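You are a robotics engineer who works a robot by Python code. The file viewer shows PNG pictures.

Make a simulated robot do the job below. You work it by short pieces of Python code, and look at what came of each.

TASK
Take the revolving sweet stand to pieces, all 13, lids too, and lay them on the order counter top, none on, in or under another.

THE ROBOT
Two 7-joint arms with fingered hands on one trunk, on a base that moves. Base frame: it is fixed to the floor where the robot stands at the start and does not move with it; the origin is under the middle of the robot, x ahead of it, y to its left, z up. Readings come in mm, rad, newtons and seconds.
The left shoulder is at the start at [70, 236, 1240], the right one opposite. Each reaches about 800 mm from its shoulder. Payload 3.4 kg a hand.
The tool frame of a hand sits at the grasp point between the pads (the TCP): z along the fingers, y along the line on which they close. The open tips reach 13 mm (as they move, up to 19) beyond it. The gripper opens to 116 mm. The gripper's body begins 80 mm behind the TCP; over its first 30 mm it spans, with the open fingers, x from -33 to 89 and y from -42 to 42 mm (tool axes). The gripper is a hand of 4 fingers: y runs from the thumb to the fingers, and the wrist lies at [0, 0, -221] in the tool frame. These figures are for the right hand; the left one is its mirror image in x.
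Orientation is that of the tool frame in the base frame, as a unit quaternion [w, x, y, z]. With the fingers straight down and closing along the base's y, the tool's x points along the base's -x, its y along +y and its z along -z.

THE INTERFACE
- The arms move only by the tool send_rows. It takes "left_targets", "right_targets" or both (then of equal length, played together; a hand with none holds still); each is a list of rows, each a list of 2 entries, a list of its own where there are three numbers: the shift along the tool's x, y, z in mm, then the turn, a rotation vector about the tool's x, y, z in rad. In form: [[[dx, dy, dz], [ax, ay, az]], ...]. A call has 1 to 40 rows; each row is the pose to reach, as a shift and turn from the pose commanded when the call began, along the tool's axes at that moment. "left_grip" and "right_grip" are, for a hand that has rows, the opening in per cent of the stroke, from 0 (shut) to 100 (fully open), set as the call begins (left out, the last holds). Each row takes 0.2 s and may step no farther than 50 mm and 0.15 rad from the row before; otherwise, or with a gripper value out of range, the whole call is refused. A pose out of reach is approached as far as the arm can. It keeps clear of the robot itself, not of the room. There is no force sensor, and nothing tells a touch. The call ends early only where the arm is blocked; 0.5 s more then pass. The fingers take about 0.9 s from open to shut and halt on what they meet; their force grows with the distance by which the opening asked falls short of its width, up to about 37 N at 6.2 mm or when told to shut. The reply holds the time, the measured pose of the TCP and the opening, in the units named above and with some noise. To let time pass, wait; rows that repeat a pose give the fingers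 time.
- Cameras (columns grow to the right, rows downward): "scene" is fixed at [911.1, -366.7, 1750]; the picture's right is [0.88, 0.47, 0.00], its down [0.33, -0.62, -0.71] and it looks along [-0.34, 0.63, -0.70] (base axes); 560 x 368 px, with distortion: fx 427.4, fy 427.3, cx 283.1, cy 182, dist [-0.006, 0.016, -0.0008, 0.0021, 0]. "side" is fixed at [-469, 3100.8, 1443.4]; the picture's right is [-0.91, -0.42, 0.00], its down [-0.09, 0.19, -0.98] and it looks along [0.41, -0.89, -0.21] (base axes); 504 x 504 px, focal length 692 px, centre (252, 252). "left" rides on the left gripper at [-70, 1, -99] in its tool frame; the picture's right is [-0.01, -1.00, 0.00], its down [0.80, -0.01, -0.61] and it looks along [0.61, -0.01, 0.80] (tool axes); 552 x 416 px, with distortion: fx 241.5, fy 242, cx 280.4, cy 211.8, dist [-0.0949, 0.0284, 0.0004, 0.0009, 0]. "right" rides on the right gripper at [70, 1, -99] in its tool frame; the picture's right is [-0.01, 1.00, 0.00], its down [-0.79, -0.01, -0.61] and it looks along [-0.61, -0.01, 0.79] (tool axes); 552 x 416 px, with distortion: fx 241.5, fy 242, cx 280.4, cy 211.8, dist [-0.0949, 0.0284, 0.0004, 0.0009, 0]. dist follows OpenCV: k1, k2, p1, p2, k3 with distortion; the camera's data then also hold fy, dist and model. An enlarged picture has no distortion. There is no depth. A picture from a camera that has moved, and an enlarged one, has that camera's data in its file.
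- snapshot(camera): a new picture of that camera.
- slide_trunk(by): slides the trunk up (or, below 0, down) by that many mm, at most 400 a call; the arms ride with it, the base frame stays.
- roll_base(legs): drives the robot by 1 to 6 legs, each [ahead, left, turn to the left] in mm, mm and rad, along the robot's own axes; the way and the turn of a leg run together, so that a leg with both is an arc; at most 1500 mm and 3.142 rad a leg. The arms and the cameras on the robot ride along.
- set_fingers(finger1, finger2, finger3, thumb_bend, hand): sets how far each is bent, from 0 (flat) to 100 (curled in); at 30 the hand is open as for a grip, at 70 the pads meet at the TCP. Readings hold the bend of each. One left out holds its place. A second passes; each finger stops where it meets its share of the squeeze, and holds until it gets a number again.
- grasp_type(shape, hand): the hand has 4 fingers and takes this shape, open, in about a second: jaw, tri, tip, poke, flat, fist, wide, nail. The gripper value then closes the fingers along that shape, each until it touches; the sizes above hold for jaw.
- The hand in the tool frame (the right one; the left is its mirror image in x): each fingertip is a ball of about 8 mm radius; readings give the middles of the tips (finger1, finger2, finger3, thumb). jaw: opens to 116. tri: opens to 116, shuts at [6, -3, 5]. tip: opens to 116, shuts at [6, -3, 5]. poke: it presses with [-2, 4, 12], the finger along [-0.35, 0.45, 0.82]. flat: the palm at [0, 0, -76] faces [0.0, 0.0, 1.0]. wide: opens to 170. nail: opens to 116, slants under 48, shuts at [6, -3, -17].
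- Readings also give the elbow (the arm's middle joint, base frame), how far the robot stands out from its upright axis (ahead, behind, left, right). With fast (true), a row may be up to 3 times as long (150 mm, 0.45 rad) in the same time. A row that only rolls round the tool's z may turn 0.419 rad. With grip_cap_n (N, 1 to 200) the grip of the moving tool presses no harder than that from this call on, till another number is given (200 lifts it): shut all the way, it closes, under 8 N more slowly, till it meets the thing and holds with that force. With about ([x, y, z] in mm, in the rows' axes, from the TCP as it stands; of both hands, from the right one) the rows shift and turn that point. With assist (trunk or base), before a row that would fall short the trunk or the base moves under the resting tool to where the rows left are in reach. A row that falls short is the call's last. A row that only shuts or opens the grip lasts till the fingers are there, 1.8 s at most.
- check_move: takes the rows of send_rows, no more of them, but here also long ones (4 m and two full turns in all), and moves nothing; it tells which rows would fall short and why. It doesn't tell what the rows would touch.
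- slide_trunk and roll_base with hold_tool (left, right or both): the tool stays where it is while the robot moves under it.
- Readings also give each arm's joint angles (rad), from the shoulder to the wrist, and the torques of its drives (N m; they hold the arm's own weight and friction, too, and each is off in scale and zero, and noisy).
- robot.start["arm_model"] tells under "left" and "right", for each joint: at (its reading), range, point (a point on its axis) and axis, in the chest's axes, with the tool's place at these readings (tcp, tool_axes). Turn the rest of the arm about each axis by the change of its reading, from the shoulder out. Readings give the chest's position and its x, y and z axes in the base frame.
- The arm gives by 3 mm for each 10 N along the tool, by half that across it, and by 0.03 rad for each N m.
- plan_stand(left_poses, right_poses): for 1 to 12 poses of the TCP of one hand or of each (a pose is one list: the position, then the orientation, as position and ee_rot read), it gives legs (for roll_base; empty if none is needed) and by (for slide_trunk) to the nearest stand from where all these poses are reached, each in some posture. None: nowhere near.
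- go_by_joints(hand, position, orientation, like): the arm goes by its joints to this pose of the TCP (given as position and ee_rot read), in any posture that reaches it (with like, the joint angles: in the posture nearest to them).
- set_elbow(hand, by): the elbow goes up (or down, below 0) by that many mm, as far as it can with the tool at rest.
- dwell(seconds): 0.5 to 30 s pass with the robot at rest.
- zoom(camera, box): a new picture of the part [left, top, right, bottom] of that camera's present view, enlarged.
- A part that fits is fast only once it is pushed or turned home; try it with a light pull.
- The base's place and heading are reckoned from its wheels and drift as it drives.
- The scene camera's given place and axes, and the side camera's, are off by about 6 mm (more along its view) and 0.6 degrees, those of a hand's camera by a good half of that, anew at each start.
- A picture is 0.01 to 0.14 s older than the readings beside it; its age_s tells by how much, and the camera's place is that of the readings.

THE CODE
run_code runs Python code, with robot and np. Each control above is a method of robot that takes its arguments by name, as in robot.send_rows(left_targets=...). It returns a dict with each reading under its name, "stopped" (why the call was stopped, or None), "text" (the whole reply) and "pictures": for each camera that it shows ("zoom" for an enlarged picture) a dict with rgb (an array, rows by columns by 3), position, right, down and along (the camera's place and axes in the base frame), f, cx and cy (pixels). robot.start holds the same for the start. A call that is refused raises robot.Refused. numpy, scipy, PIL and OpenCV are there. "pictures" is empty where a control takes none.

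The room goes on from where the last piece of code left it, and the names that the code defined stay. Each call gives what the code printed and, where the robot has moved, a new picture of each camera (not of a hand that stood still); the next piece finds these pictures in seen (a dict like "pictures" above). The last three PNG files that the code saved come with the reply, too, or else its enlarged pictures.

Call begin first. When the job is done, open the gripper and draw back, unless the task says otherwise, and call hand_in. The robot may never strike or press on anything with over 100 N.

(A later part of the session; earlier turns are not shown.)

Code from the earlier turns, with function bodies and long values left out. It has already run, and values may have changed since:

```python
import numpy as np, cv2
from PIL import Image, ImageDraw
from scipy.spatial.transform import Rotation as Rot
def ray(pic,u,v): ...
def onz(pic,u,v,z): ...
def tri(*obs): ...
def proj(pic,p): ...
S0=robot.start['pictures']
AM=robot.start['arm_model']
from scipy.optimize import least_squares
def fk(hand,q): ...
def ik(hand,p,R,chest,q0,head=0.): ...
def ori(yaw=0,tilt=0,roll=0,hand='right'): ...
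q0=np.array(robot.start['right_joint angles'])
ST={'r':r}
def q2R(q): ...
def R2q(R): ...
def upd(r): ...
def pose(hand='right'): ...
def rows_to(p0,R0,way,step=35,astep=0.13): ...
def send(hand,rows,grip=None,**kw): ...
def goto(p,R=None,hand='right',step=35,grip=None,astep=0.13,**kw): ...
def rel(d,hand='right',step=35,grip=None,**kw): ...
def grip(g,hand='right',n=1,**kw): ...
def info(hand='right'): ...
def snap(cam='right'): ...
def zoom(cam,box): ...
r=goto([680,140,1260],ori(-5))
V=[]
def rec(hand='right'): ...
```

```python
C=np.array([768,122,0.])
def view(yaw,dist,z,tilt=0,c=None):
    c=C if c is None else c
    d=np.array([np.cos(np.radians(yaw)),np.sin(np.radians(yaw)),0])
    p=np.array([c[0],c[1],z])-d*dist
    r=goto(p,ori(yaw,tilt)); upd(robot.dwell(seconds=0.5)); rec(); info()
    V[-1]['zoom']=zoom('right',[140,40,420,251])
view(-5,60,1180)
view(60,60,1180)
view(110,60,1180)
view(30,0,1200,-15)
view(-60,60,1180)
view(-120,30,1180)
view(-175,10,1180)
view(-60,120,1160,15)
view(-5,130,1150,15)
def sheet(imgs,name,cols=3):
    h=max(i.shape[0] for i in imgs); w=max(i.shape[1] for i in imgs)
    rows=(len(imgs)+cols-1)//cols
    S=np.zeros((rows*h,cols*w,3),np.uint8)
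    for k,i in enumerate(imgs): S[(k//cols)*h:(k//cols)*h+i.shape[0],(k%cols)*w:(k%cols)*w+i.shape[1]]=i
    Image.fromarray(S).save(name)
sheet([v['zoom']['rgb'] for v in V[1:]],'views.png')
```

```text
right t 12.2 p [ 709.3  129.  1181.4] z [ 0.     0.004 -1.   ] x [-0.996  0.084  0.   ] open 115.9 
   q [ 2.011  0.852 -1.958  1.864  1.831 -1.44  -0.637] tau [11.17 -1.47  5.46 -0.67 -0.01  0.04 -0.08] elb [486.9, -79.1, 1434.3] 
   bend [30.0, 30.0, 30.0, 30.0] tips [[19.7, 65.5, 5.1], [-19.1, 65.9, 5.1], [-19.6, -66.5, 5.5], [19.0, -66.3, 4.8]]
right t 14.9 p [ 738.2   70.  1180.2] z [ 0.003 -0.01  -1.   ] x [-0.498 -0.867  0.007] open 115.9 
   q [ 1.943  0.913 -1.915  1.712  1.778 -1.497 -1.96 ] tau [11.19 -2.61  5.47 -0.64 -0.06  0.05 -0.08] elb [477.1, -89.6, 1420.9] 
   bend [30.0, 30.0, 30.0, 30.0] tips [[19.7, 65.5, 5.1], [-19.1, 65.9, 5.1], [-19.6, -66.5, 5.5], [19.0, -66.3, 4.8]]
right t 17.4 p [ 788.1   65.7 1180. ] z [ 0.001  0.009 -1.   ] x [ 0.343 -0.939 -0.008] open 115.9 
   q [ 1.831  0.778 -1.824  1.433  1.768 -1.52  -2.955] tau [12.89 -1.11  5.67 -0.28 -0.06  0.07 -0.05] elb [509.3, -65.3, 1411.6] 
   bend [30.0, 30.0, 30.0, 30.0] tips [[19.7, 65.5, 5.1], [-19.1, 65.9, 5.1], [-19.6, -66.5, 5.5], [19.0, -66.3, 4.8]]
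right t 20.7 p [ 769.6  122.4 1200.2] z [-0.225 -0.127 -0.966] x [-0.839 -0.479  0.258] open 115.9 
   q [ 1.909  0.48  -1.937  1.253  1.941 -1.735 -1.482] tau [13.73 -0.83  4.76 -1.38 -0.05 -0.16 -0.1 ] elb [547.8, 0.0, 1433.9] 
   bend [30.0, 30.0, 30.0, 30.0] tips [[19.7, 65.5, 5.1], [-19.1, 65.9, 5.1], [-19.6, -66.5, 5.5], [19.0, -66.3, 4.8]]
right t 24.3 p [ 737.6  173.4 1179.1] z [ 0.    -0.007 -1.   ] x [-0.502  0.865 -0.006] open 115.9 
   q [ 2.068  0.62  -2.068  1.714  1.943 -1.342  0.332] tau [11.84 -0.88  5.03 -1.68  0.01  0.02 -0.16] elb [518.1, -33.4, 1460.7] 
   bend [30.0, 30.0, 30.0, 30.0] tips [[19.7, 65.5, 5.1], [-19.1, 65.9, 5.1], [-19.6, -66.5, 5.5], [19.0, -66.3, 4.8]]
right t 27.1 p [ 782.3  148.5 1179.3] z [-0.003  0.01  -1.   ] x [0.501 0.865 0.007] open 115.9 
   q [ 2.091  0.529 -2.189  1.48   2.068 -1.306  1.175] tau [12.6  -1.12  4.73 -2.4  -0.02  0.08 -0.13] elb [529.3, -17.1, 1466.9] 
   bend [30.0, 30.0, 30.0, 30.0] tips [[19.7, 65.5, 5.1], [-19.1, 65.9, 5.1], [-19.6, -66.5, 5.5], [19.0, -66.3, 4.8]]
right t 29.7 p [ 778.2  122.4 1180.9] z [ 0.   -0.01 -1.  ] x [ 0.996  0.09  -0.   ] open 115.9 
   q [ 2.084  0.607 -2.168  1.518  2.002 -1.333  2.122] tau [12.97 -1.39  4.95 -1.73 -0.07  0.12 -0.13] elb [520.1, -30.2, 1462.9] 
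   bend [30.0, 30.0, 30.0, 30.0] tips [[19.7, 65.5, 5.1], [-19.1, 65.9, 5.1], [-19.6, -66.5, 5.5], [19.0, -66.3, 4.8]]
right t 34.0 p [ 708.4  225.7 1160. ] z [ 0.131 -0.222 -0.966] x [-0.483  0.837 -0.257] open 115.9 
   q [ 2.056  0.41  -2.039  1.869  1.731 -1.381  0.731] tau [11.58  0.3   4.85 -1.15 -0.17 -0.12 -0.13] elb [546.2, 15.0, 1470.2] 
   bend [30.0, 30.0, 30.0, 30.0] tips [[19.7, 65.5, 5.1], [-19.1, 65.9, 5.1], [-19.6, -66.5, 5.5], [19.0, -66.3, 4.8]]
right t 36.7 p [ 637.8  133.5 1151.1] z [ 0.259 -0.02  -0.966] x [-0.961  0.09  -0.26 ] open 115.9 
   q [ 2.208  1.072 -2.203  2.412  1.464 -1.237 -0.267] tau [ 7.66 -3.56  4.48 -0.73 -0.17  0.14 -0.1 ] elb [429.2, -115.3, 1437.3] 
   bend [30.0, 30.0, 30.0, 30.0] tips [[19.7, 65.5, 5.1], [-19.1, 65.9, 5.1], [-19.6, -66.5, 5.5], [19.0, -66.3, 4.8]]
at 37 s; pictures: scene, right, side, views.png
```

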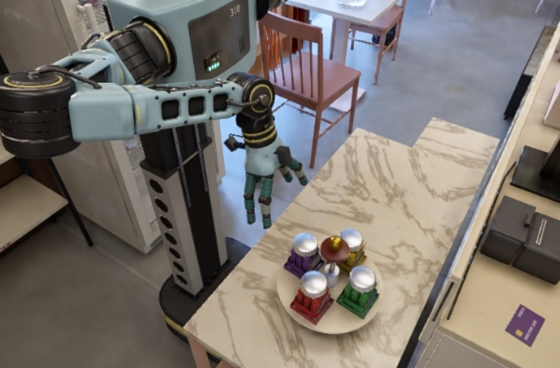

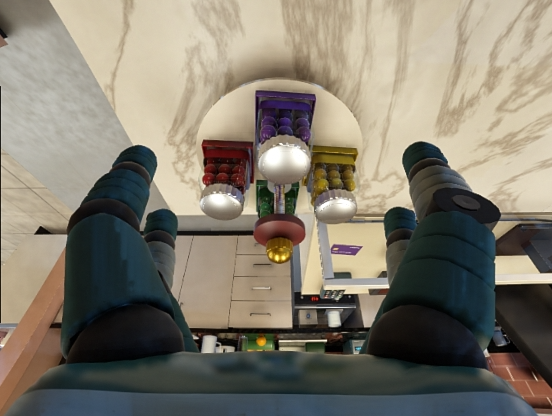

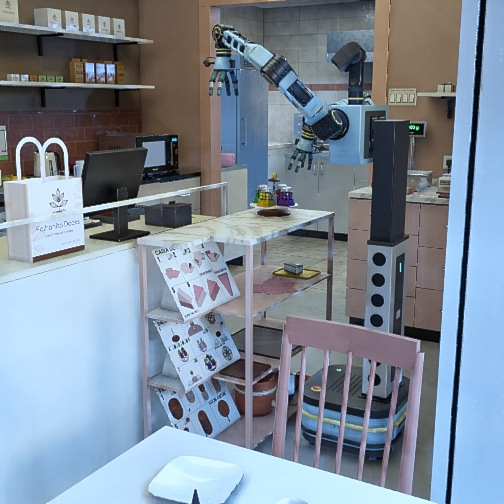

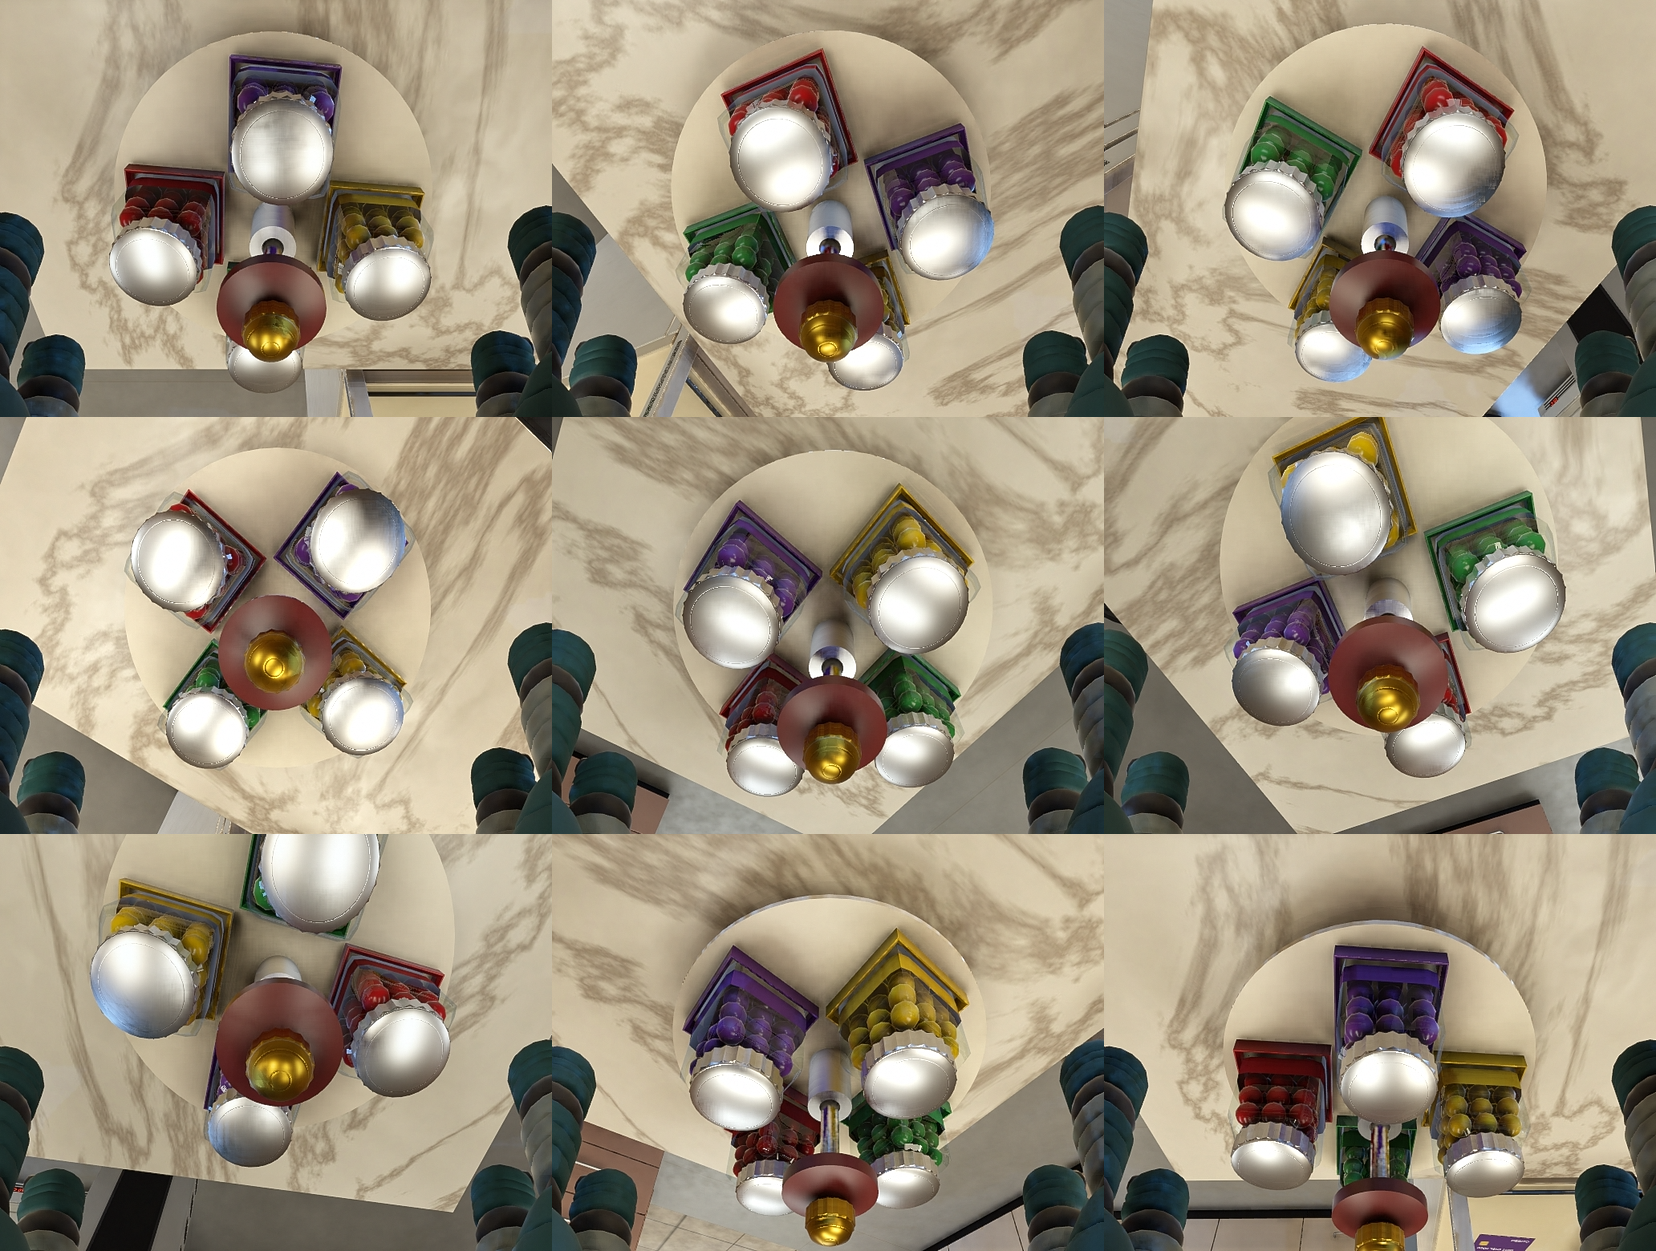

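```python
def topdown(pic,z,x0=520,x1=960,y0=-130,y1=500,s=1.0):
    xs=np.arange(x1,x0,-s); ys=np.arange(y1,y0,-s)
    X,Y=np.meshgrid(xs,ys,indexing='ij')
    Pw=np.stack([X.ravel(),Y.ravel(),np.full(X.size,z)],1)
    uv=proj(pic,Pw)
    d=(Pw-pic['position']); dep=d@pic['along']; ang=dep/np.linalg.norm(d,axis=1)
    uv[ang<0.5]=-10
    m=uv.reshape(X.shape+(2,)).astype(np.float32)
    img=cv2.remap(pic['rgb'],m[...,0],m[...,1],cv2.INTER_CUBIC)
    return img,m
def tracks(views,z=917,**kw):
    sift=cv2.SIFT_create(contrastThreshold=0.012)
    F=[]
    for k,v in enumerate(views):
        for pic in [v['pic']]+([v['zoom']] if 'zoom' in v else []):
            img,m=topdown(pic,z,**kw); g=cv2.cvtColor(img,cv2.COLOR_RGB2GRAY)
            hsv=cv2.cvtColor(img,cv2.COLOR_RGB2HSV)
            mask=cv2.erode(((g>90)&(hsv[...,1]<110)&(hsv[...,0]>10)&(hsv[...,0]<30)).astype(np.uint8),np.ones((9,9),np.uint8))
            kp,de=sift.detectAndCompute(g,mask)
            if de is None: continue
            pts=np.array([p.pt for p in kp],np.float32)
            uv=np.stack([cv2.remap(m[...,i],pts[None,:,0],pts[None,:,1],cv2.INTER_LINEAR)[0] for i in (0,1)],1)
            F.append((k,pic,pts,de,uv))
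    M=[]; bf=cv2.BFMatcher()
    for a in range(len(F)):
        for b in range(a+1,len(F)):
            if F[a][0]==F[b][0]: continue
            mm=[m for m,n in bf.knnMatch(F[a][3],F[b][3],k=2) if m.distance<0.75*n.distance and np.linalg.norm(F[a][2][m.queryIdx]-F[b][2][m.trainIdx])<18]
            if len(mm)<8: continue
            A=np.array([F[a][2][m.queryIdx] for m in mm]);B=np.array([F[b][2][m.trainIdx] for m in mm])
            H,inl=cv2.estimateAffine2D(A,B,ransacReprojThreshold=1.5)
            if H is None: continue
            for m,i in zip(mm,inl.ravel()):
                if i:
                    da=ray(F[a][1],*F[a][4][m.queryIdx])[1]; db=ray(F[b][1],*F[b][4][m.trainIdx])[1]
                    M.append((F[a][0],F[b][0],camR(F[a][1]).T@da,camR(F[b][1]).T@db))
    return M
def camR(pic): return np.stack([pic['right'],pic['down'],pic['along']],1)
M=tracks(V); print(len(M))
for v in V: print(v['R'].T@(v['pic']['position']-v['p']), Rot.from_matrix(v['R'].T@camR(v['pic'])).as_rotvec())
def bundle(views,M,z0=917):
    ia=np.array([m[0] for m in M]); ib=np.array([m[1] for m in M]); da=np.array([m[2] for m in M]); db=np.array([m[3] for m in M])
    O=np.array([v['pic']['position'] for v in views]); Rc=np.array([camR(v['pic']) for v in views]); n=len(views)
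    def f(x):
        e=x[9:].reshape(n,6)
        R=Rc@Rot.from_rotvec(x[:3]*1e-3).as_matrix()@Rot.from_rotvec(e[:,:3]*1e-3).as_matrix()
        o=O+Rc@x[3:6]+e[:,3:]
        nn=np.array([-x[7]*1e-3,-x[8]*1e-3,1]); p0=np.array([768,122,z0+x[6]])
        def hit(i,d):
            w=np.einsum('nij,nj->ni',R[i],d); t=((p0-o[i])@nn)/(w@nn); return o[i]+w*t[:,None]
        r=(hit(ia,da)-hit(ib,db))[:,:2].ravel()/0.7
        return np.r_[r/3,x[:3]/7,x[3:6]/3.5,x[7:9]/3,(e[:,:3]/2).ravel(),(e[:,3:]/0.5).ravel()]
    s=least_squares(f,np.zeros(9+6*n),loss='soft_l1',f_scale=1.0)
    cov=np.linalg.inv(s.jac.T@s.jac)
    print('rot mrad',s.x[:3],'trans',s.x[3:6],'z',z0+s.x[6],'slope',s.x[7:9],'sd',np.sqrt(np.diag(cov))[:9],'rms',np.sqrt(np.mean((s.fun[:2*len(M)]*2.1)**2)))
    print(s.x[9:].reshape(n,6).round(1))
    return s.x
xb=bundle(V,M)
```

```text
15885
[  70.198    2.177 -100.121] [-0.511 -0.515  1.519]
[ 70.796  -0.448 -99.091] [-0.509 -0.515  1.519]
[ 70.291   2.081 -96.547] [-0.512 -0.514  1.52 ]
[ 71.241   0.307 -98.466] [-0.51  -0.513  1.518]
[ 71.644   0.497 -99.466] [-0.509 -0.514  1.517]
[  69.61    -0.214 -100.051] [-0.51  -0.511  1.518]
[  70.589    0.201 -100.132] [-0.512 -0.513  1.515]
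[ 69.442   0.937 -99.127] [-0.507 -0.512  1.52 ]
[ 69.737   1.437 -97.847] [-0.509 -0.516  1.52 ]
[ 70.473   0.887 -98.498] [-0.507 -0.513  1.518]
rot mrad [-0.803 -8.112  3.632] trans [  0.121 -38.746 135.306] z 928.2068271417156 slope [ 0.449 -0.439] sd [ 0.801  2.807  3.404  0.581  3.735 10.723  2.946  1.025  1.013] rms 0.23537457277310872
[[ -0.1  -0.2  -0.4  11.4  -5.3 -30.9]
 [  0.6   0.2  -0.1  -0.4  -0.1  -0.1]
 [ -0.2   1.4  -1.4  -1.4   0.2   2.5]
 [  0.1  -0.5   0.5  -3.4  -0.5   0.1]
 [ -0.8   0.5   0.5  -0.1   1.5  -5.7]
 [ -0.1  -1.4  -0.5  -0.2  -0.4  -0.3]
 [  1.3  -0.    0.9   4.6   6.   -0.3]
 [ -0.1   0.6   0.   15.6   0.7   0.2]
 [  0.6  -0.4   0.2  -1.3  -0.5   0.3]
 [ -1.3  -0.6   0.3   3.6   0.    2.9]]
at 37 s; pictures: none, as the robot has not moved
```

```python
def bundle(views,M,z0=917,wt=4):
    ia=np.array([m[0] for m in M]); ib=np.array([m[1] for m in M]); da=np.array([m[2] for m in M]); db=np.array([m[3] for m in M])
    O=np.array([v['pic']['position'] for v in views]); Rc=np.array([camR(v['pic']) for v in views]); n=len(views)
    def f(x):
        e=x[9:].reshape(n,6)
        R=Rc@Rot.from_rotvec(x[:3]*1e-3).as_matrix()@Rot.from_rotvec(e[:,:3]*1e-3).as_matrix()
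        o=O+Rc@x[3:6]+e[:,3:]
        nn=np.array([-x[7]*1e-3,-x[8]*1e-3,1]); p0=np.array([768,122,z0+x[6]])
        def hit(i,d):
            w=np.einsum('nij,nj->ni',R[i],d); t=((p0-o[i])@nn)/(w@nn); return o[i]+w*t[:,None]
        h=(hit(ia,da)+hit(ib,db))/2
        def res(i,d):
            w=np.einsum('nji,nj->ni',R[i],h-o[i]); w/=np.linalg.norm(w,axis=1)[:,None]; return (w-d).ravel()*241/0.2
        r=np.r_[res(ia,da),res(ib,db)]/wt
        r=np.sign(r)*np.sqrt(2*0.25*(np.sqrt(1+r*r/0.25)-1))
        return np.r_[r,x[:3]/7,x[3:6]/3.5,x[7:9]/3,(e[:,:3]/1.5).ravel(),(e[:,3:]/0.7).ravel()]
    s=least_squares(f,np.zeros(9+6*n))
    cov=np.linalg.inv(s.jac.T@s.jac)
    print('rot mrad',s.x[:3],'trans',s.x[3:6],'z',z0+s.x[6],'slope',s.x[7:9],'sd',np.sqrt(np.diag(cov))[:9],'rms px',np.sqrt(np.mean((s.fun[:6*len(M)]*wt*0.2)**2)))
    print(s.x[9:].reshape(n,6).round(1))
    return s.x
xb=bundle(V,M[::3],wt=2)
```

```text
rot mrad [-0.764 -7.554  2.605] trans [1.612 4.063 0.95 ] z 921.6622226238095 slope [ 0.022 -0.331] sd [0.556 1.85  2.257 0.443 1.105 2.227 1.649 0.671 0.677] rms px 0.07593563245814106
[[ 0.3 -0.  -0.4  0.2 -0.8 -0.2]
 [ 0.4  0.6  0.1  0.4  0.5  0. ]
 [-0.2  0.4 -1.7  0.5 -1.1  2. ]
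 [ 0.4 -0.9  0.7 -0.   0.2 -0.3]
 [-1.  -0.4  0.1 -0.5  0.1 -0.8]
 [ 0.1 -1.1 -0.6  0.   0.3 -0.9]
 [ 0.4 -0.2  0.7  0.1 -0.6 -1. ]
 [-0.7  1.1  0.2 -0.4  0.   0. ]
 [ 1.1  0.5  0.4 -0.7  0.7  1.3]
 [-0.8 -0.3  0.5  0.3  0.7 -0. ]]
at 37 s; pictures: none, as the robot has not moved
```

```python
CAL={'right':xb[:6].copy()}
def fix(pic,hand='right',e=None):
    x=CAL[hand]; Rc=camR(pic); R=Rc@Rot.from_rotvec(x[:3]*1e-3).as_matrix(); o=pic['position']+Rc@x[3:6]
    if e is not None: R=R@Rot.from_rotvec(e[:3]*1e-3).as_matrix(); o=o+e[3:]
    q=dict(pic); q.update(position=o,right=R[:,0],down=R[:,1],along=R[:,2]); return q
Z=[]
for k,v in enumerate(V):
    if 'zoom' in v:
        zz=dict(v['zoom']); 
        for a in ('position','right','down','along'): zz[a]=v['pic'][a]
        Z.append(fix(zz,e=xb[9:].reshape(-1,6)[k]))
def sh(u,v): 
    k=int(v//417)*3+int(u//552); return (Z[k],u%552,v%417)
L0={'purple':[(282,154),(944,236),(1483,320),(359,539),(729,625),(1274,687),(731,1100),(1388,1090)],
'red':[(153,263),(779,161),(1457,168),(174,566),(758,768),(404,1053),(1273,1164)],
'yellow':[(388,282),(363,717),(921,609),(1334,499),(141,985),(912,1087),(1487,1173)],
'green':[(723,308),(1270,215),(205,730),(1518,606),(918,758)]}
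for k,l in L0.items(): print(k,tri(*[sh(*a) for a in l]))
print('tray corners purple',tri(sh(230,56),sh(864,157) ) , tri(sh(230,56),sh(1336,946)), tri(sh(341,66),sh(1448,954),sh(963,124),sh(740,502)))
from scipy.ndimage import map_coordinates, gaussian_filter
from scipy.optimize import minimize
def circ(c,r,n=90,a0=0,a1=360):
    a=np.radians(np.linspace(a0,a1,n)); return np.stack([c[0]+r*np.cos(a),c[1]+r*np.sin(a),np.full(n,c[2])],1)
def fitcirc(pics,c,r,sig=(3,1.5,0.9),fixz=False):
    x=np.r_[c,r].astype(float)
    for s in sig:
        G=[]
        for p in pics:
            im=p['rgb'].astype(float)
            G.append([np.stack([gaussian_filter(im[...,ch],s,order=o) for ch in range(3)]) for o in ((0,1),(1,0))])
        def f(x):
            t=0
            if fixz: x=x.copy(); x[2]=c[2]
            for p,g in zip(pics,G):
                uv=proj(p,circ(x[:3],x[3],120)); d=np.gradient(uv,axis=0); d/=np.linalg.norm(d,axis=1)[:,None]
                e=0
                for ch in range(3):
                    gx=map_coordinates(g[0][ch],uv[:,::-1].T,order=1); gy=map_coordinates(g[1][ch],uv[:,::-1].T,order=1)
                    e=e+(gx*d[:,1]-gy*d[:,0])**2
                t+=np.mean(np.minimum(np.sqrt(e),30/s))
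            return -t
        x=minimize(f,x,method='Nelder-Mead',options=dict(initial_simplex=np.vstack([x,x+np.eye(4)*s*0.6]),xatol=0.03,fatol=1e-3)).x
    if fixz: x[2]=c[2]
    return x
def overlay(pic,curves,scale=1):
    im=Image.fromarray(pic['rgb']).resize((int(pic['rgb'].shape[1]*scale),int(pic['rgb'].shape[0]*scale)),Image.BICUBIC); d=ImageDraw.Draw(im)
    for c in curves:
        uv=(np.atleast_2d(proj(pic,c))+0.5)*scale-0.5
        for u,v in uv: d.ellipse([u-0.8,v-0.8,u+0.8,v+0.8],fill=(0,255,255))
    return np.array(im)
print('canopy',tri(sh(271,303),sh(828,303),sh(1385,300),sh(275,653),sh(278,1041),sh(1388,674)))
```

```text
purple (array([ 701.298,  131.182, 1056.521]), [1.1, 1.7, 1.5, 1.5, 0.4, 1.8, 1.4, 1.1])
red (array([ 755.571,   52.656, 1055.817]), [2.2, 1.0, 1.3, 3.1, 3.4, 1.6, 1.7])
yellow (array([ 781.731,  187.666, 1055.162]), [2.1, 1.4, 2.1, 4.7, 0.9, 2.5, 0.8])
green (array([ 836.341,  106.879, 1054.792]), [1.3, 0.3, 1.4, 1.2, 2.3])
tray corners purple (array([698.825, 101.586, 941.526]), [30.3, 30.3]) (array([666.212, 105.924, 972.589]), [0.6, 0.6]) (array([675.521, 156.486, 944.582]), [17.5, 21.4, 41.9, 5.3])
canopy (array([ 768.515,  119.66 , 1083.969]), [0.2, 0.2, 0.6, 0.5, 0.7, 0.6])
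at 37 s; pictures: none, as the robot has not moved
```

```python
FIT={}
for k,c in {'purple':(701.3,131.2),'red':(755.6,52.7),'yellow':(781.7,187.7),'green':(836.3,106.9)}.items():
    FIT[k]=fitcirc(Z,[c[0],c[1],1054],24); print(k,FIT[k])
FIT['canopy']=fitcirc(Z,[768.5,119.7,1084],27.5); print('canopy',FIT['canopy'])
FIT['tray']=fitcirc(Z,[768.5,119.7,962],111); print('tray',FIT['tray'])
FIT['knob']=fitcirc(Z,[768.5,119.7,1104],13.5,sig=(1.5,0.9)); print('knob',FIT['knob'])
cv=[circ(v[:3],v[3],40 if v[3]<50 else 120) for v in FIT.values()]
sheet([overlay(Z[i],cv,1.4) for i in (0,3,7,8)],'ov.png',2)
```

```text
purple [ 701.818  131.666 1057.465   24.556]
red [ 755.972   53.344 1057.618   24.488]
yellow [ 780.262  185.988 1057.606   24.322]
green [ 834.567  107.668 1057.453   24.601]
canopy [ 768.078  119.296 1088.441   29.798]
tray [768.519 119.663 973.167 112.576]
knob [ 768.381  119.686 1102.655   13.561]
at 37 s; pictures: ov.png
```

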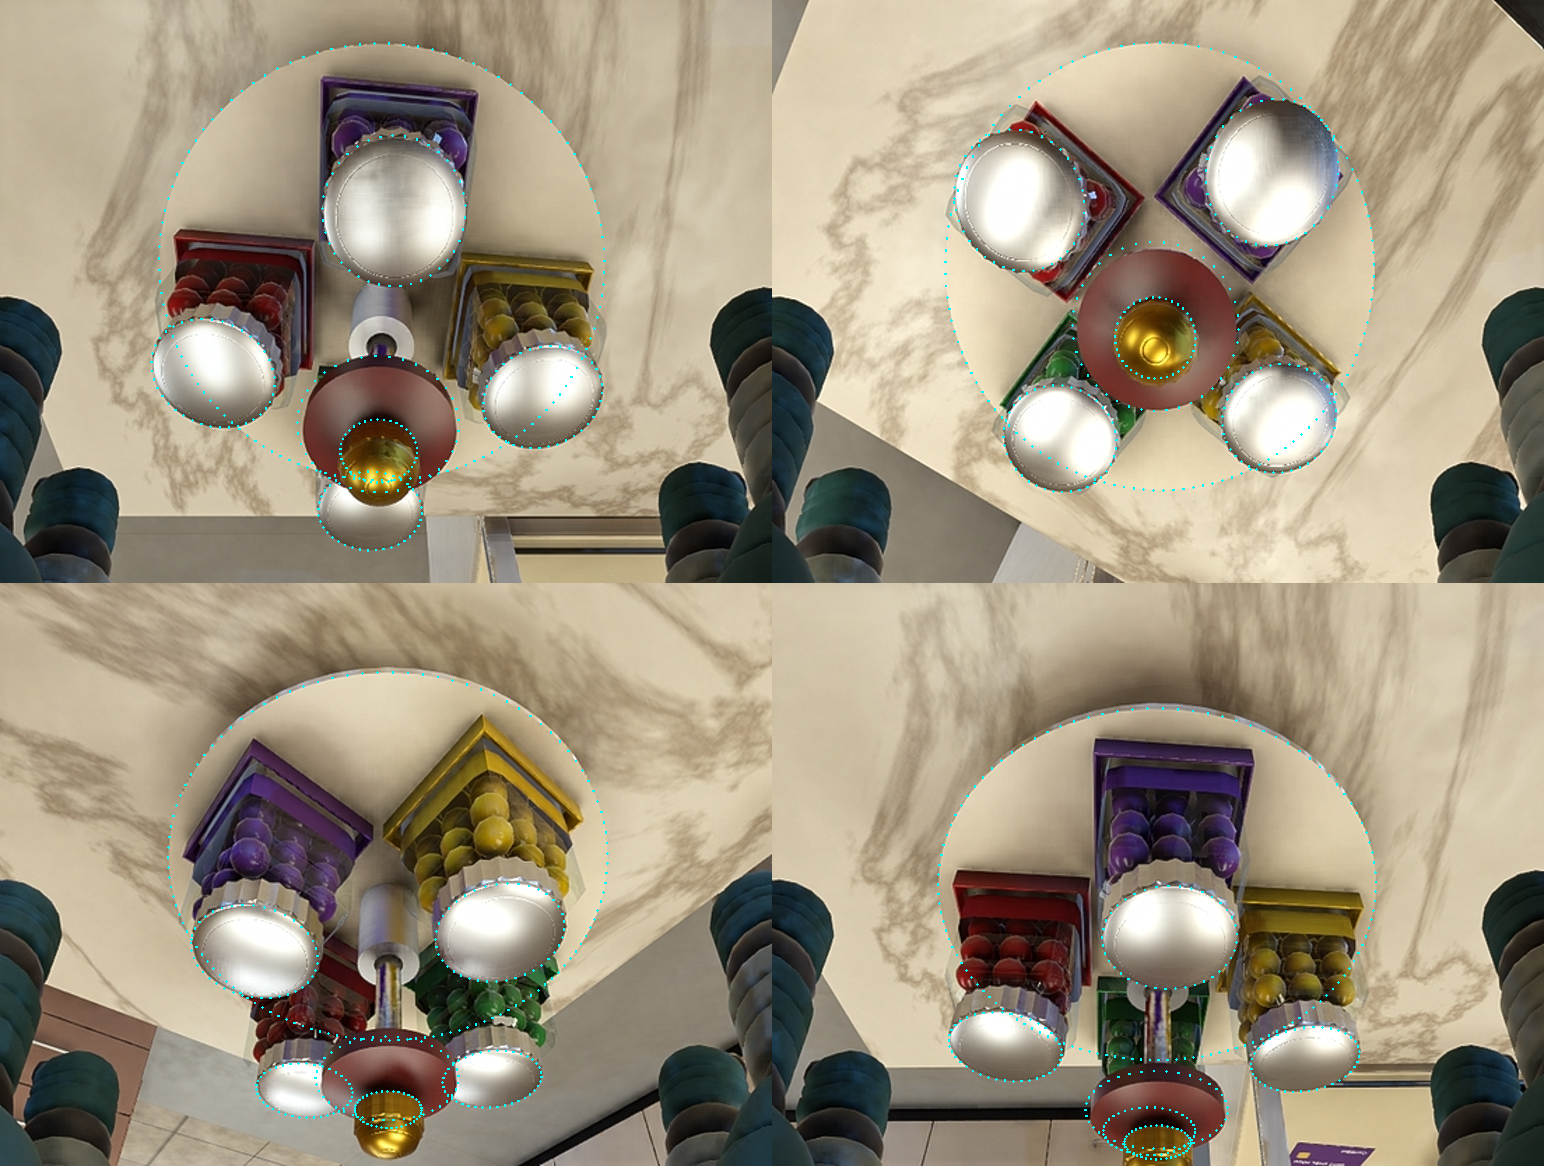

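```python
AX=np.array([768.2,119.7]); ZT=921.
goto([690,130,1220],ori(-5))
ims=[]
for shp in ('tri','tip','nail','jaw'):
    upd(robot.grasp_type(shape=shp,hand='right'))
    for g in (100,60,40,22,0):
        r=grip(g,n=3); print(shp,g,r['right_opening'],r['right_bend'],r['right_fingertips'])
        if g==22: ims.append(snap()['rgb']); ims.append(zoom('scene',[220,90,360,230])['rgb'])
    grip(100)
sheet(ims,'shapes.png',4)
```

```text
tri 100 115.9 [30.0, 30.0, 30.0, 30.0] [[19.7, 65.5, 5.1], [-19.1, 65.9, 5.1], [-19.6, -66.5, 5.5], [19.0, -66.3, 4.8]]
tri 60 69.5 [46.0, 46.0, 46.0, 46.0] [[18.9, 42.8, 4.7], [-19.2, 43.9, 4.6], [-18.9, -43.4, 4.6], [18.6, -43.1, 5.9]]
tri 40 45.7 [54.0, 54.0, 54.0, 54.0] [[18.8, 30.3, 4.7], [-19.3, 31.7, 4.7], [-19.5, -31.2, 5.3], [19.1, -30.8, 5.1]]
tri 22 24.9 [61.0, 61.0, 61.0, 62.0] [[18.7, 20.6, 3.6], [-19.3, 20.9, 4.8], [-19.0, -20.8, 3.7], [18.9, -20.6, 5.2]]
tri 0 0.0 [71.0, 72.0, 71.0, 70.0] [[19.4, 6.4, 4.9], [-18.4, 3.6, 4.2], [-19.0, -5.5, 3.8], [18.8, -1.6, 2.0]]
tip 100 115.7 [30.0, 30.0, 30.0, 30.0] [[19.1, 66.5, 5.4], [-18.8, 66.1, 5.8], [-18.8, -66.3, 5.9], [18.7, -66.3, 5.3]]
tip 60 68.7 [46.0, 46.0, 46.0, 47.0] [[19.3, 42.3, 6.1], [-18.6, 42.2, 5.4], [-19.1, -42.5, 4.6], [18.9, -42.6, 5.0]]
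tip 40 46.0 [54.0, 54.0, 54.0, 54.0] [[19.3, 30.9, 4.9], [-19.2, 30.4, 4.9], [-18.8, -30.9, 5.3], [18.4, -31.6, 4.6]]
tip 22 25.1 [62.0, 61.0, 61.0, 61.0] [[19.1, 20.4, 5.0], [-19.1, 20.0, 3.6], [-18.8, -20.6, 4.8], [19.2, -20.9, 5.2]]
tip 0 0.1 [71.0, 72.0, 72.0, 71.0] [[18.8, 5.5, 3.8], [-18.8, 4.4, 4.9], [-19.4, -5.1, 3.9], [19.5, -2.5, 2.6]]
nail 100 115.6 [30.0, 30.0, 30.0, 28.0] [[18.6, 66.4, 4.7], [-18.6, 65.9, 5.0], [-18.6, -66.3, 4.1], [18.9, -65.7, 5.4]]
nail 60 69.9 [46.0, 46.0, 46.0, 48.0] [[19.1, 42.7, 2.5], [-18.3, 43.2, 3.0], [-19.3, -43.5, 3.3], [19.2, -42.6, 2.6]]
nail 40 46.6 [59.0, 59.0, 59.0, 48.0] [[19.0, 28.7, -14.1], [-19.0, 27.2, -13.3], [-18.7, -29.0, -13.7], [19.3, -27.9, -14.5]]
nail 22 25.6 [65.0, 65.0, 65.0, 48.0] [[18.9, 22.6, -16.6], [-19.3, 21.3, -17.3], [-19.3, -21.0, -16.8], [18.7, -20.9, -16.9]]
nail 0 0.0 [77.0, 77.0, 77.0, 57.0] [[20.1, 4.6, -18.0], [-19.1, 3.5, -19.1], [-19.6, -4.1, -18.5], [19.2, -3.1, -19.1]]
jaw 100 116.2 [30.0, 30.0, 30.0, 26.0] [[18.7, 66.2, 4.8], [-18.3, 65.2, 5.1], [-18.2, -66.1, 5.5], [18.5, -66.1, 4.8]]
jaw 60 69.0 [46.0, 46.0, 46.0, 46.0] [[19.3, 41.8, 5.0], [-18.4, 43.1, 4.9], [-18.6, -42.4, 5.4], [18.3, -42.9, 5.2]]
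jaw 40 45.4 [54.0, 54.0, 54.0, 54.0] [[19.8, 31.1, 5.1], [-19.3, 31.2, 5.7], [-18.6, -31.0, 4.4], [18.5, -31.8, 5.1]]
jaw 22 25.7 [62.0, 62.0, 62.0, 61.0] [[19.6, 19.7, 3.3], [-19.2, 20.4, 4.7], [-18.3, -20.2, 4.0], [19.6, -21.0, 4.7]]
jaw 0 0.0 [71.0, 72.0, 72.0, 70.0] [[19.1, 6.9, 4.1], [-18.8, 4.5, 3.4], [-19.4, -4.3, 4.4], [19.5, -1.6, 2.9]]
at 75 s; pictures: scene, right, side
```

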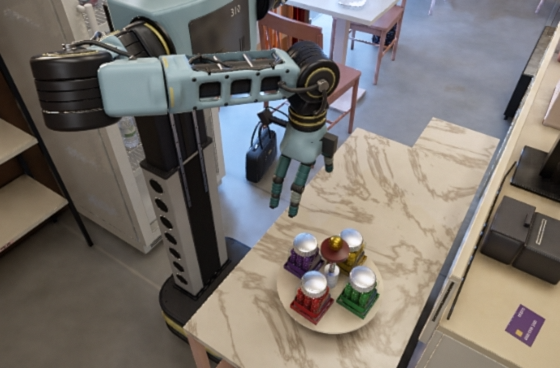

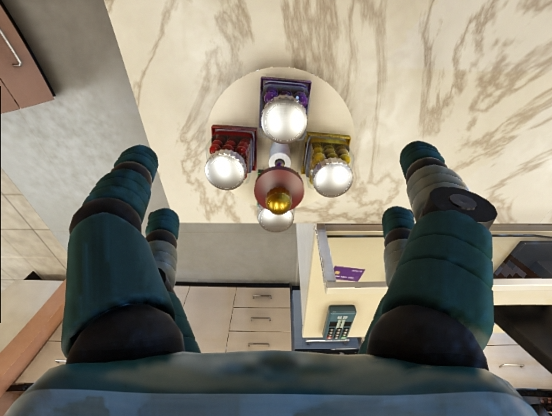

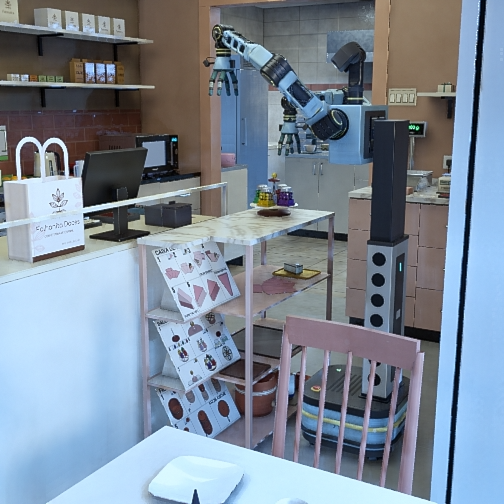

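View /workdir/runs/start0/shapes.png

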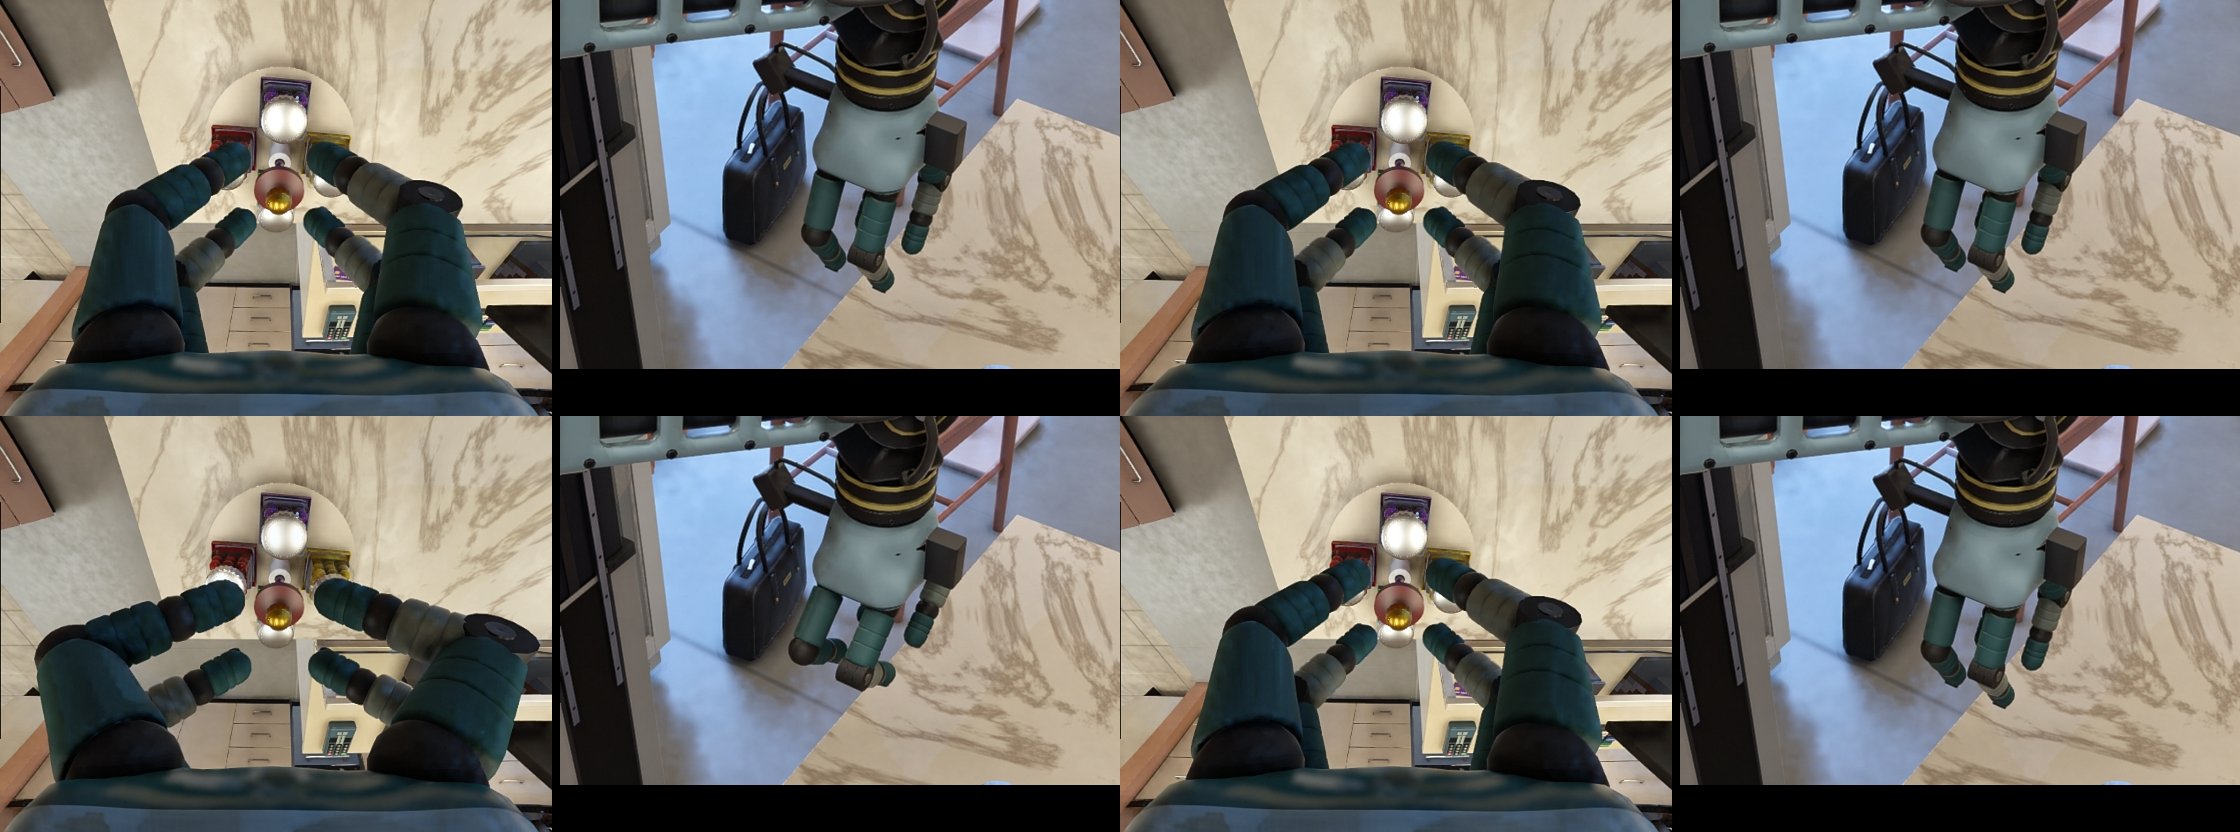

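```python
def avg(hand='right',n=3):
    ps=[];Rs=[]
    for i in range(n):
        upd(robot.dwell(seconds=0.5)); p,R=pose(hand); ps.append(p); Rs.append(R)
    p=np.mean(ps,0); R=Rot.from_matrix(np.array(Rs)).mean().as_matrix()
    ST['r']=dict(ST['r']); ST['r'][hand+'_position']=p.tolist(); ST['r'][hand+'_ee_rot']=R2q(R)
    return p,R
def fine(p,R,hand='right',tol=0.6,it=2):
    p=np.array(p,float)
    for i in range(it+1):
        pm,Rm=avg(hand)
        e=p-pm; a=Rot.from_matrix(R@Rm.T).as_rotvec()
        if (np.linalg.norm(e)<tol and np.linalg.norm(a)<0.012) or i==it: break
        goto(p,R,hand)
    print('fine err',e,a)
R_=ori(-140)
goto([AX[0],AX[1],1180],R_,grip=45)
goto([AX[0],AX[1],1140],R_)
fine([AX[0],AX[1],1140],R_)
rel([0,0,-26],step=10)
fine([AX[0],AX[1],1114],R_); info()
SB=[250,160,300,222]
a=zoom('side',SB); b=zoom('right',[170,110,390,276])
sheet([a['rgb'],b['rgb']],'s1.png',2)
```

```text
fine err [-0.8   -1.7    0.967] [ 0.     0.    -0.002]
fine err [-1.5  1.5  0.8] [ 0.001 -0.004 -0.002]
right t 92.2 p [ 769.7  118.2 1113.2] z [-0.004 -0.001 -1.   ] x [ 0.765  0.645 -0.004] open 51.9 
   q [ 1.957  0.644 -2.18   1.571  1.897 -1.218  1.552] tau [12.75 -1.71  5.11 -1.29 -0.04  0.08 -0.09] elb [525.1, -42.6, 1432.0] 
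   bend [52.0, 52.0, 52.0, 52.0] tips [[19.5, 33.6, 5.4], [-19.1, 34.8, 4.5], [-19.7, -34.0, 4.9], [18.9, -34.0, 4.7]]
at 92 s; pictures: scene, right, side, s1.png
```

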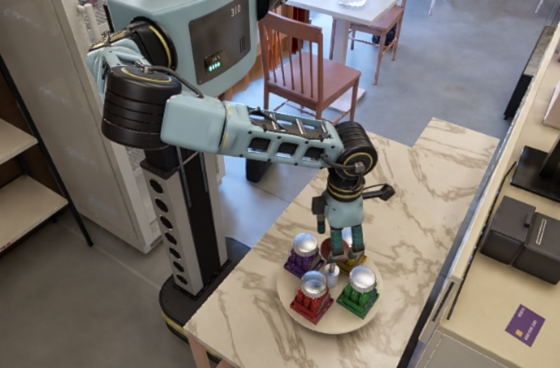

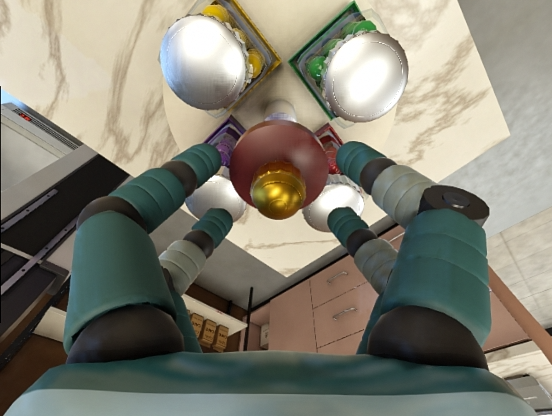

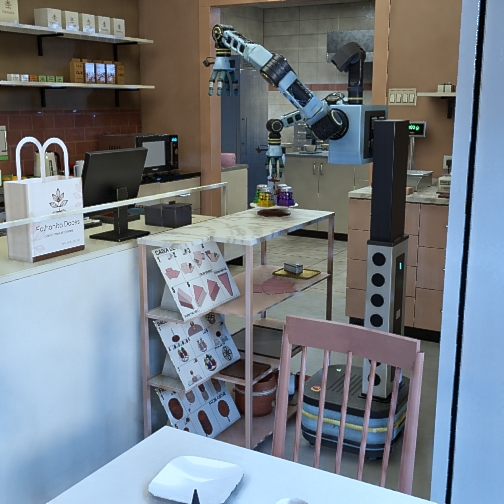

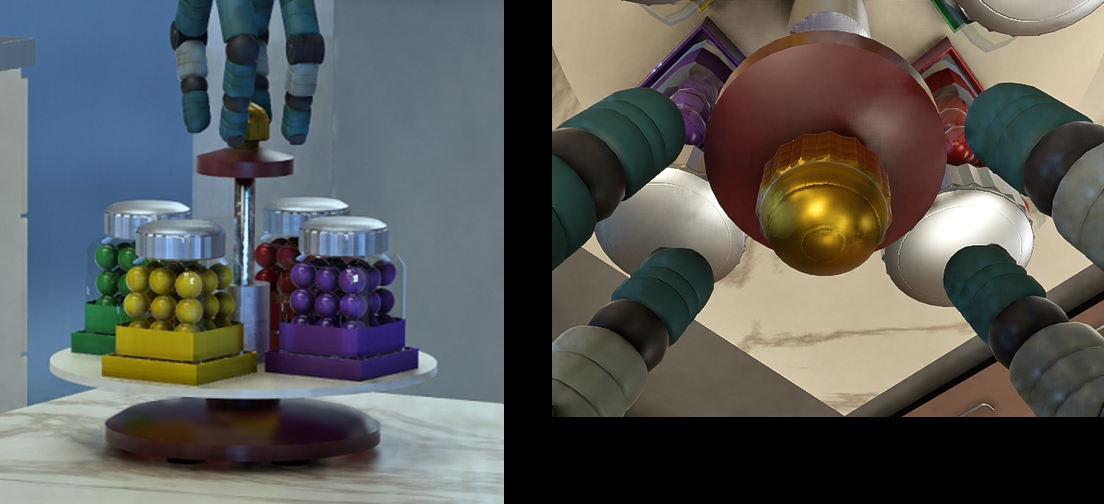

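```python
# mean mount of the camera in the tool frame, corrected
Rm=Rot.from_matrix(np.array([v['R'].T@camR(v['pic']) for v in V])).mean().as_matrix(); om=np.mean([v['R'].T@(v['pic']['position']-v['p']) for v in V],0)
print(om,Rm)
om=np.array([70.2,0.9,-99.0])
MOUNT={'right':(om+Rm@CAL['right'][3:6],Rm@Rot.from_rotvec(CAL['right'][:3]*1e-3).as_matrix())}
def at(pic,p,R,hand='right'):
    o,Rc=MOUNT[hand]; q=dict(pic); Rw=R@Rc; q.update(position=p+R@o,right=Rw[:,0],down=Rw[:,1],along=Rw[:,2]); return q
p,R=avg(n=6); print(p)
bz=at(b,p,R)
tips=[p+R@np.array(t) for t in ST['r']['right_fingertips']]
cv=[circ([*AX,1102.6],13.5,30),circ([*AX,1114],13.5,30),circ([*AX,1092.5],28,60),circ([*AX,1084.6],28,60),np.array(tips)]
Image.fromarray(overlay(bz,cv,2)).save('ov.png')
```

```text
[ 70.402   0.786 -98.935] [[-0.009 -0.794 -0.607]
 [ 1.    -0.007 -0.005]
 [-0.    -0.607  0.794]]
[ 769.7  118.2 1113.2]
at 95 s; pictures: scene, side, ov.png
```

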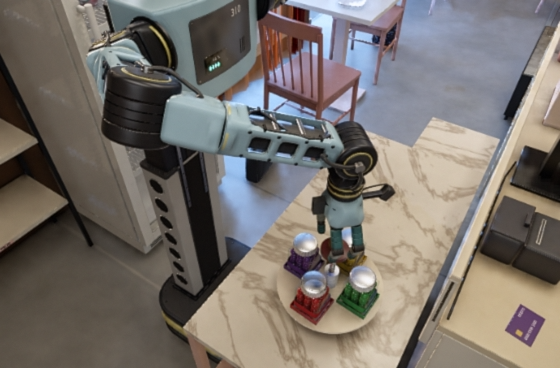

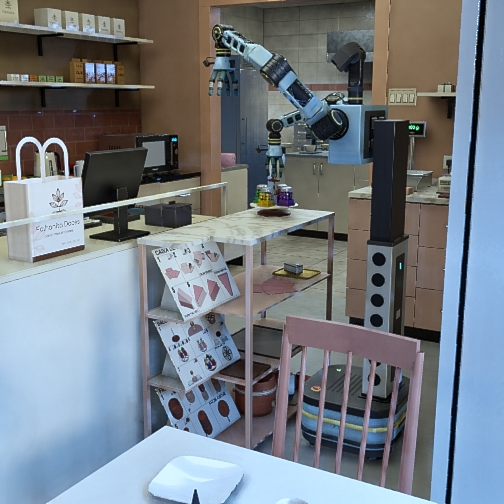

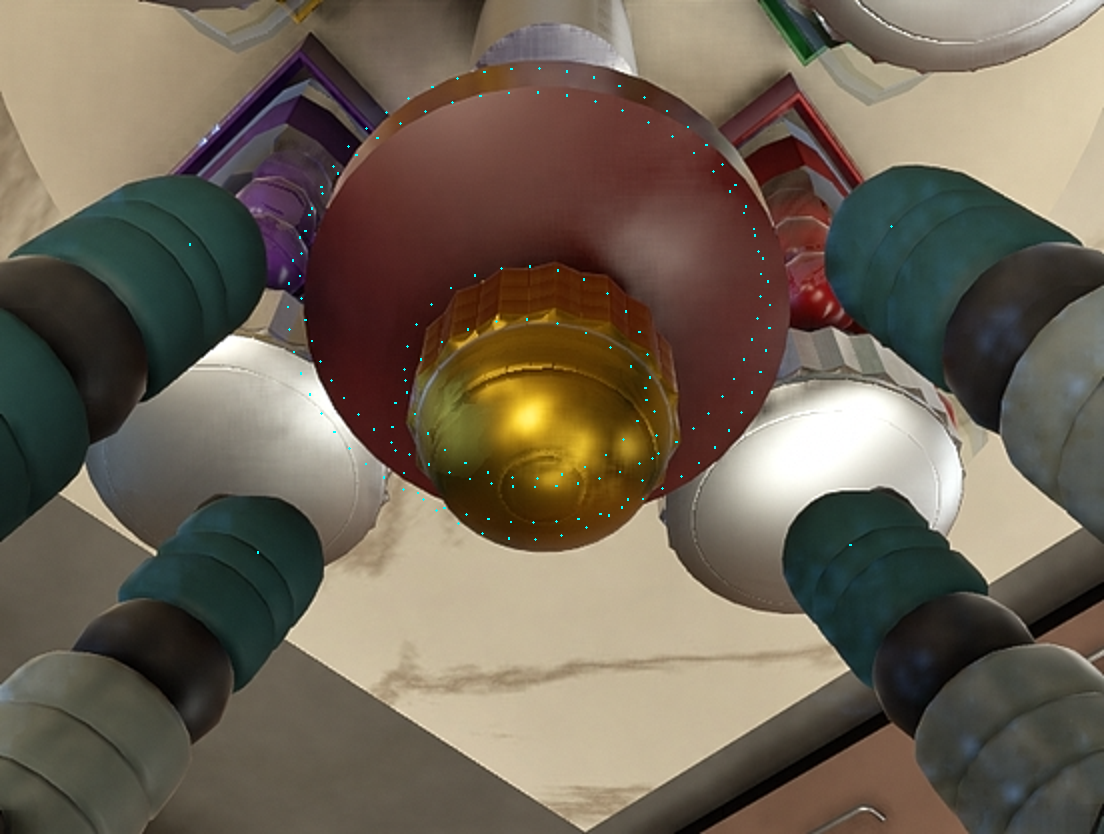

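```python
CMD={'right':(np.array([769.3,118.7,1113.5]),ori(-140)),'left':pose('left')}
def mv(way,hand='right',step=35,astep=0.13,grip=None,blend=0.2,**kw):
    p0,R0=CMD[hand]
    rows=rows_to(p0,R0,way,step,astep)
    while rows:
        p0,R0=CMD[hand]
        chunk,rest=rows[:40],rows[40:]
        r=send(hand,chunk,grip,**kw)
        if r['stopped']:
            CMD[hand]=pose(hand); return r
        d,a=chunk[-1]; Ra=Rot.from_rotvec(a).as_matrix()
        CMD[hand]=(p0+R0@np.array(d),R0@Ra)
        rows=[[(Ra.T@(np.array(dd)-np.array(d))).tolist(),Rot.from_matrix(Ra.T@Rot.from_rotvec(aa).as_matrix()).as_rotvec().tolist()] for dd,aa in rest]
    pm,Rm=pose(hand); pc,Rc=CMD[hand]
    e=pm-pc; a=Rot.from_matrix(Rm@Rc.T).as_rotvec()
    ST['err']=(e,a)
    if np.linalg.norm(e)>4 or np.linalg.norm(a)>0.03: print('  big error',e,a)
    if blend: CMD[hand]=(pc+blend*e,Rot.from_rotvec(a*blend*0.5).as_matrix()@Rc)
    return r
def go(p,R=None,hand='right',**kw): return mv([(p,R)],hand,**kw)
def up(d,hand='right',step=8,blend=0,**kw):
    p,R=CMD[hand]; d=np.array([0,0,d]) if np.isscalar(d) else np.array(d)
    return mv([(p+d,R)],hand,step=step,blend=blend,**kw)
def turn(deg,dz=0,hand='right',astep=0.15,**kw):
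    p,R=CMD[hand]; n=int(np.ceil(abs(np.radians(deg))/astep))
    way=[(p+np.array([0,0,dz*i/n]),Rot.from_euler('z',deg*i/n,degrees=True).as_matrix()@R) for i in range(1,n+1)]
    return mv(way,hand,astep=astep+1e-3,blend=0,**kw)
def err(): print('   err',ST['err'][0],ST['err'][1])
go([*AX,1113.5],ori(-140),blend=0); err()
grip(12,n=2)
r=grip(0,n=4,grip_cap_n=20); info()
a0=zoom('side',SB); b0=zoom('right',[170,110,390,276])
turn(90,astep=0.1); err(); info()
a1=zoom('side',SB); b1=zoom('right',[170,110,390,276])
sheet([a0['rgb'],b0['rgb'],a1['rgb'],b1['rgb']],'s1.png',2)
```

```text
err [-0.9  0.8 -1.1] [-0.001  0.004  0.002]
right t 99.3 p [ 767.5  120.7 1112.3] z [-0.002 -0.001 -1.   ] x [ 0.765  0.645 -0.002] open 0.0 
   q [ 1.958  0.646 -2.18   1.58   1.894 -1.216  1.559] tau [12.25 -1.94  5.25 -1.35  0.26 -0.26 -0.11] elb [522.6, -41.4, 1433.2] 
   bend [71.0, 72.0, 72.0, 70.0] tips [[19.1, 6.1, 5.2], [-19.0, 3.0, 3.2], [-18.4, -2.8, 4.0], [19.7, -0.2, 3.1]]
   err [ 0.3  0.7 -0.4] [ 0.002 -0.001  0.002]
right t 103.0 p [ 768.5  120.4 1113.1] z [ 0.001  0.002 -1.   ] x [-0.644  0.765  0.001] open 0.0 
   q [ 1.862  0.693 -2.049  1.583  1.798 -1.281  0.012] tau [11.34 -1.44  5.32  0.77  0.74 -0.44 -0.15] elb [524.1, -51.1, 1416.2] 
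   bend [70.0, 73.0, 71.0, 71.0] tips [[18.6, 6.2, 5.3], [-18.6, 1.0, 3.4], [-18.8, -5.0, 4.8], [20.0, 2.0, 1.4]]
at 103 s; pictures: scene, right, side, s1.png
```

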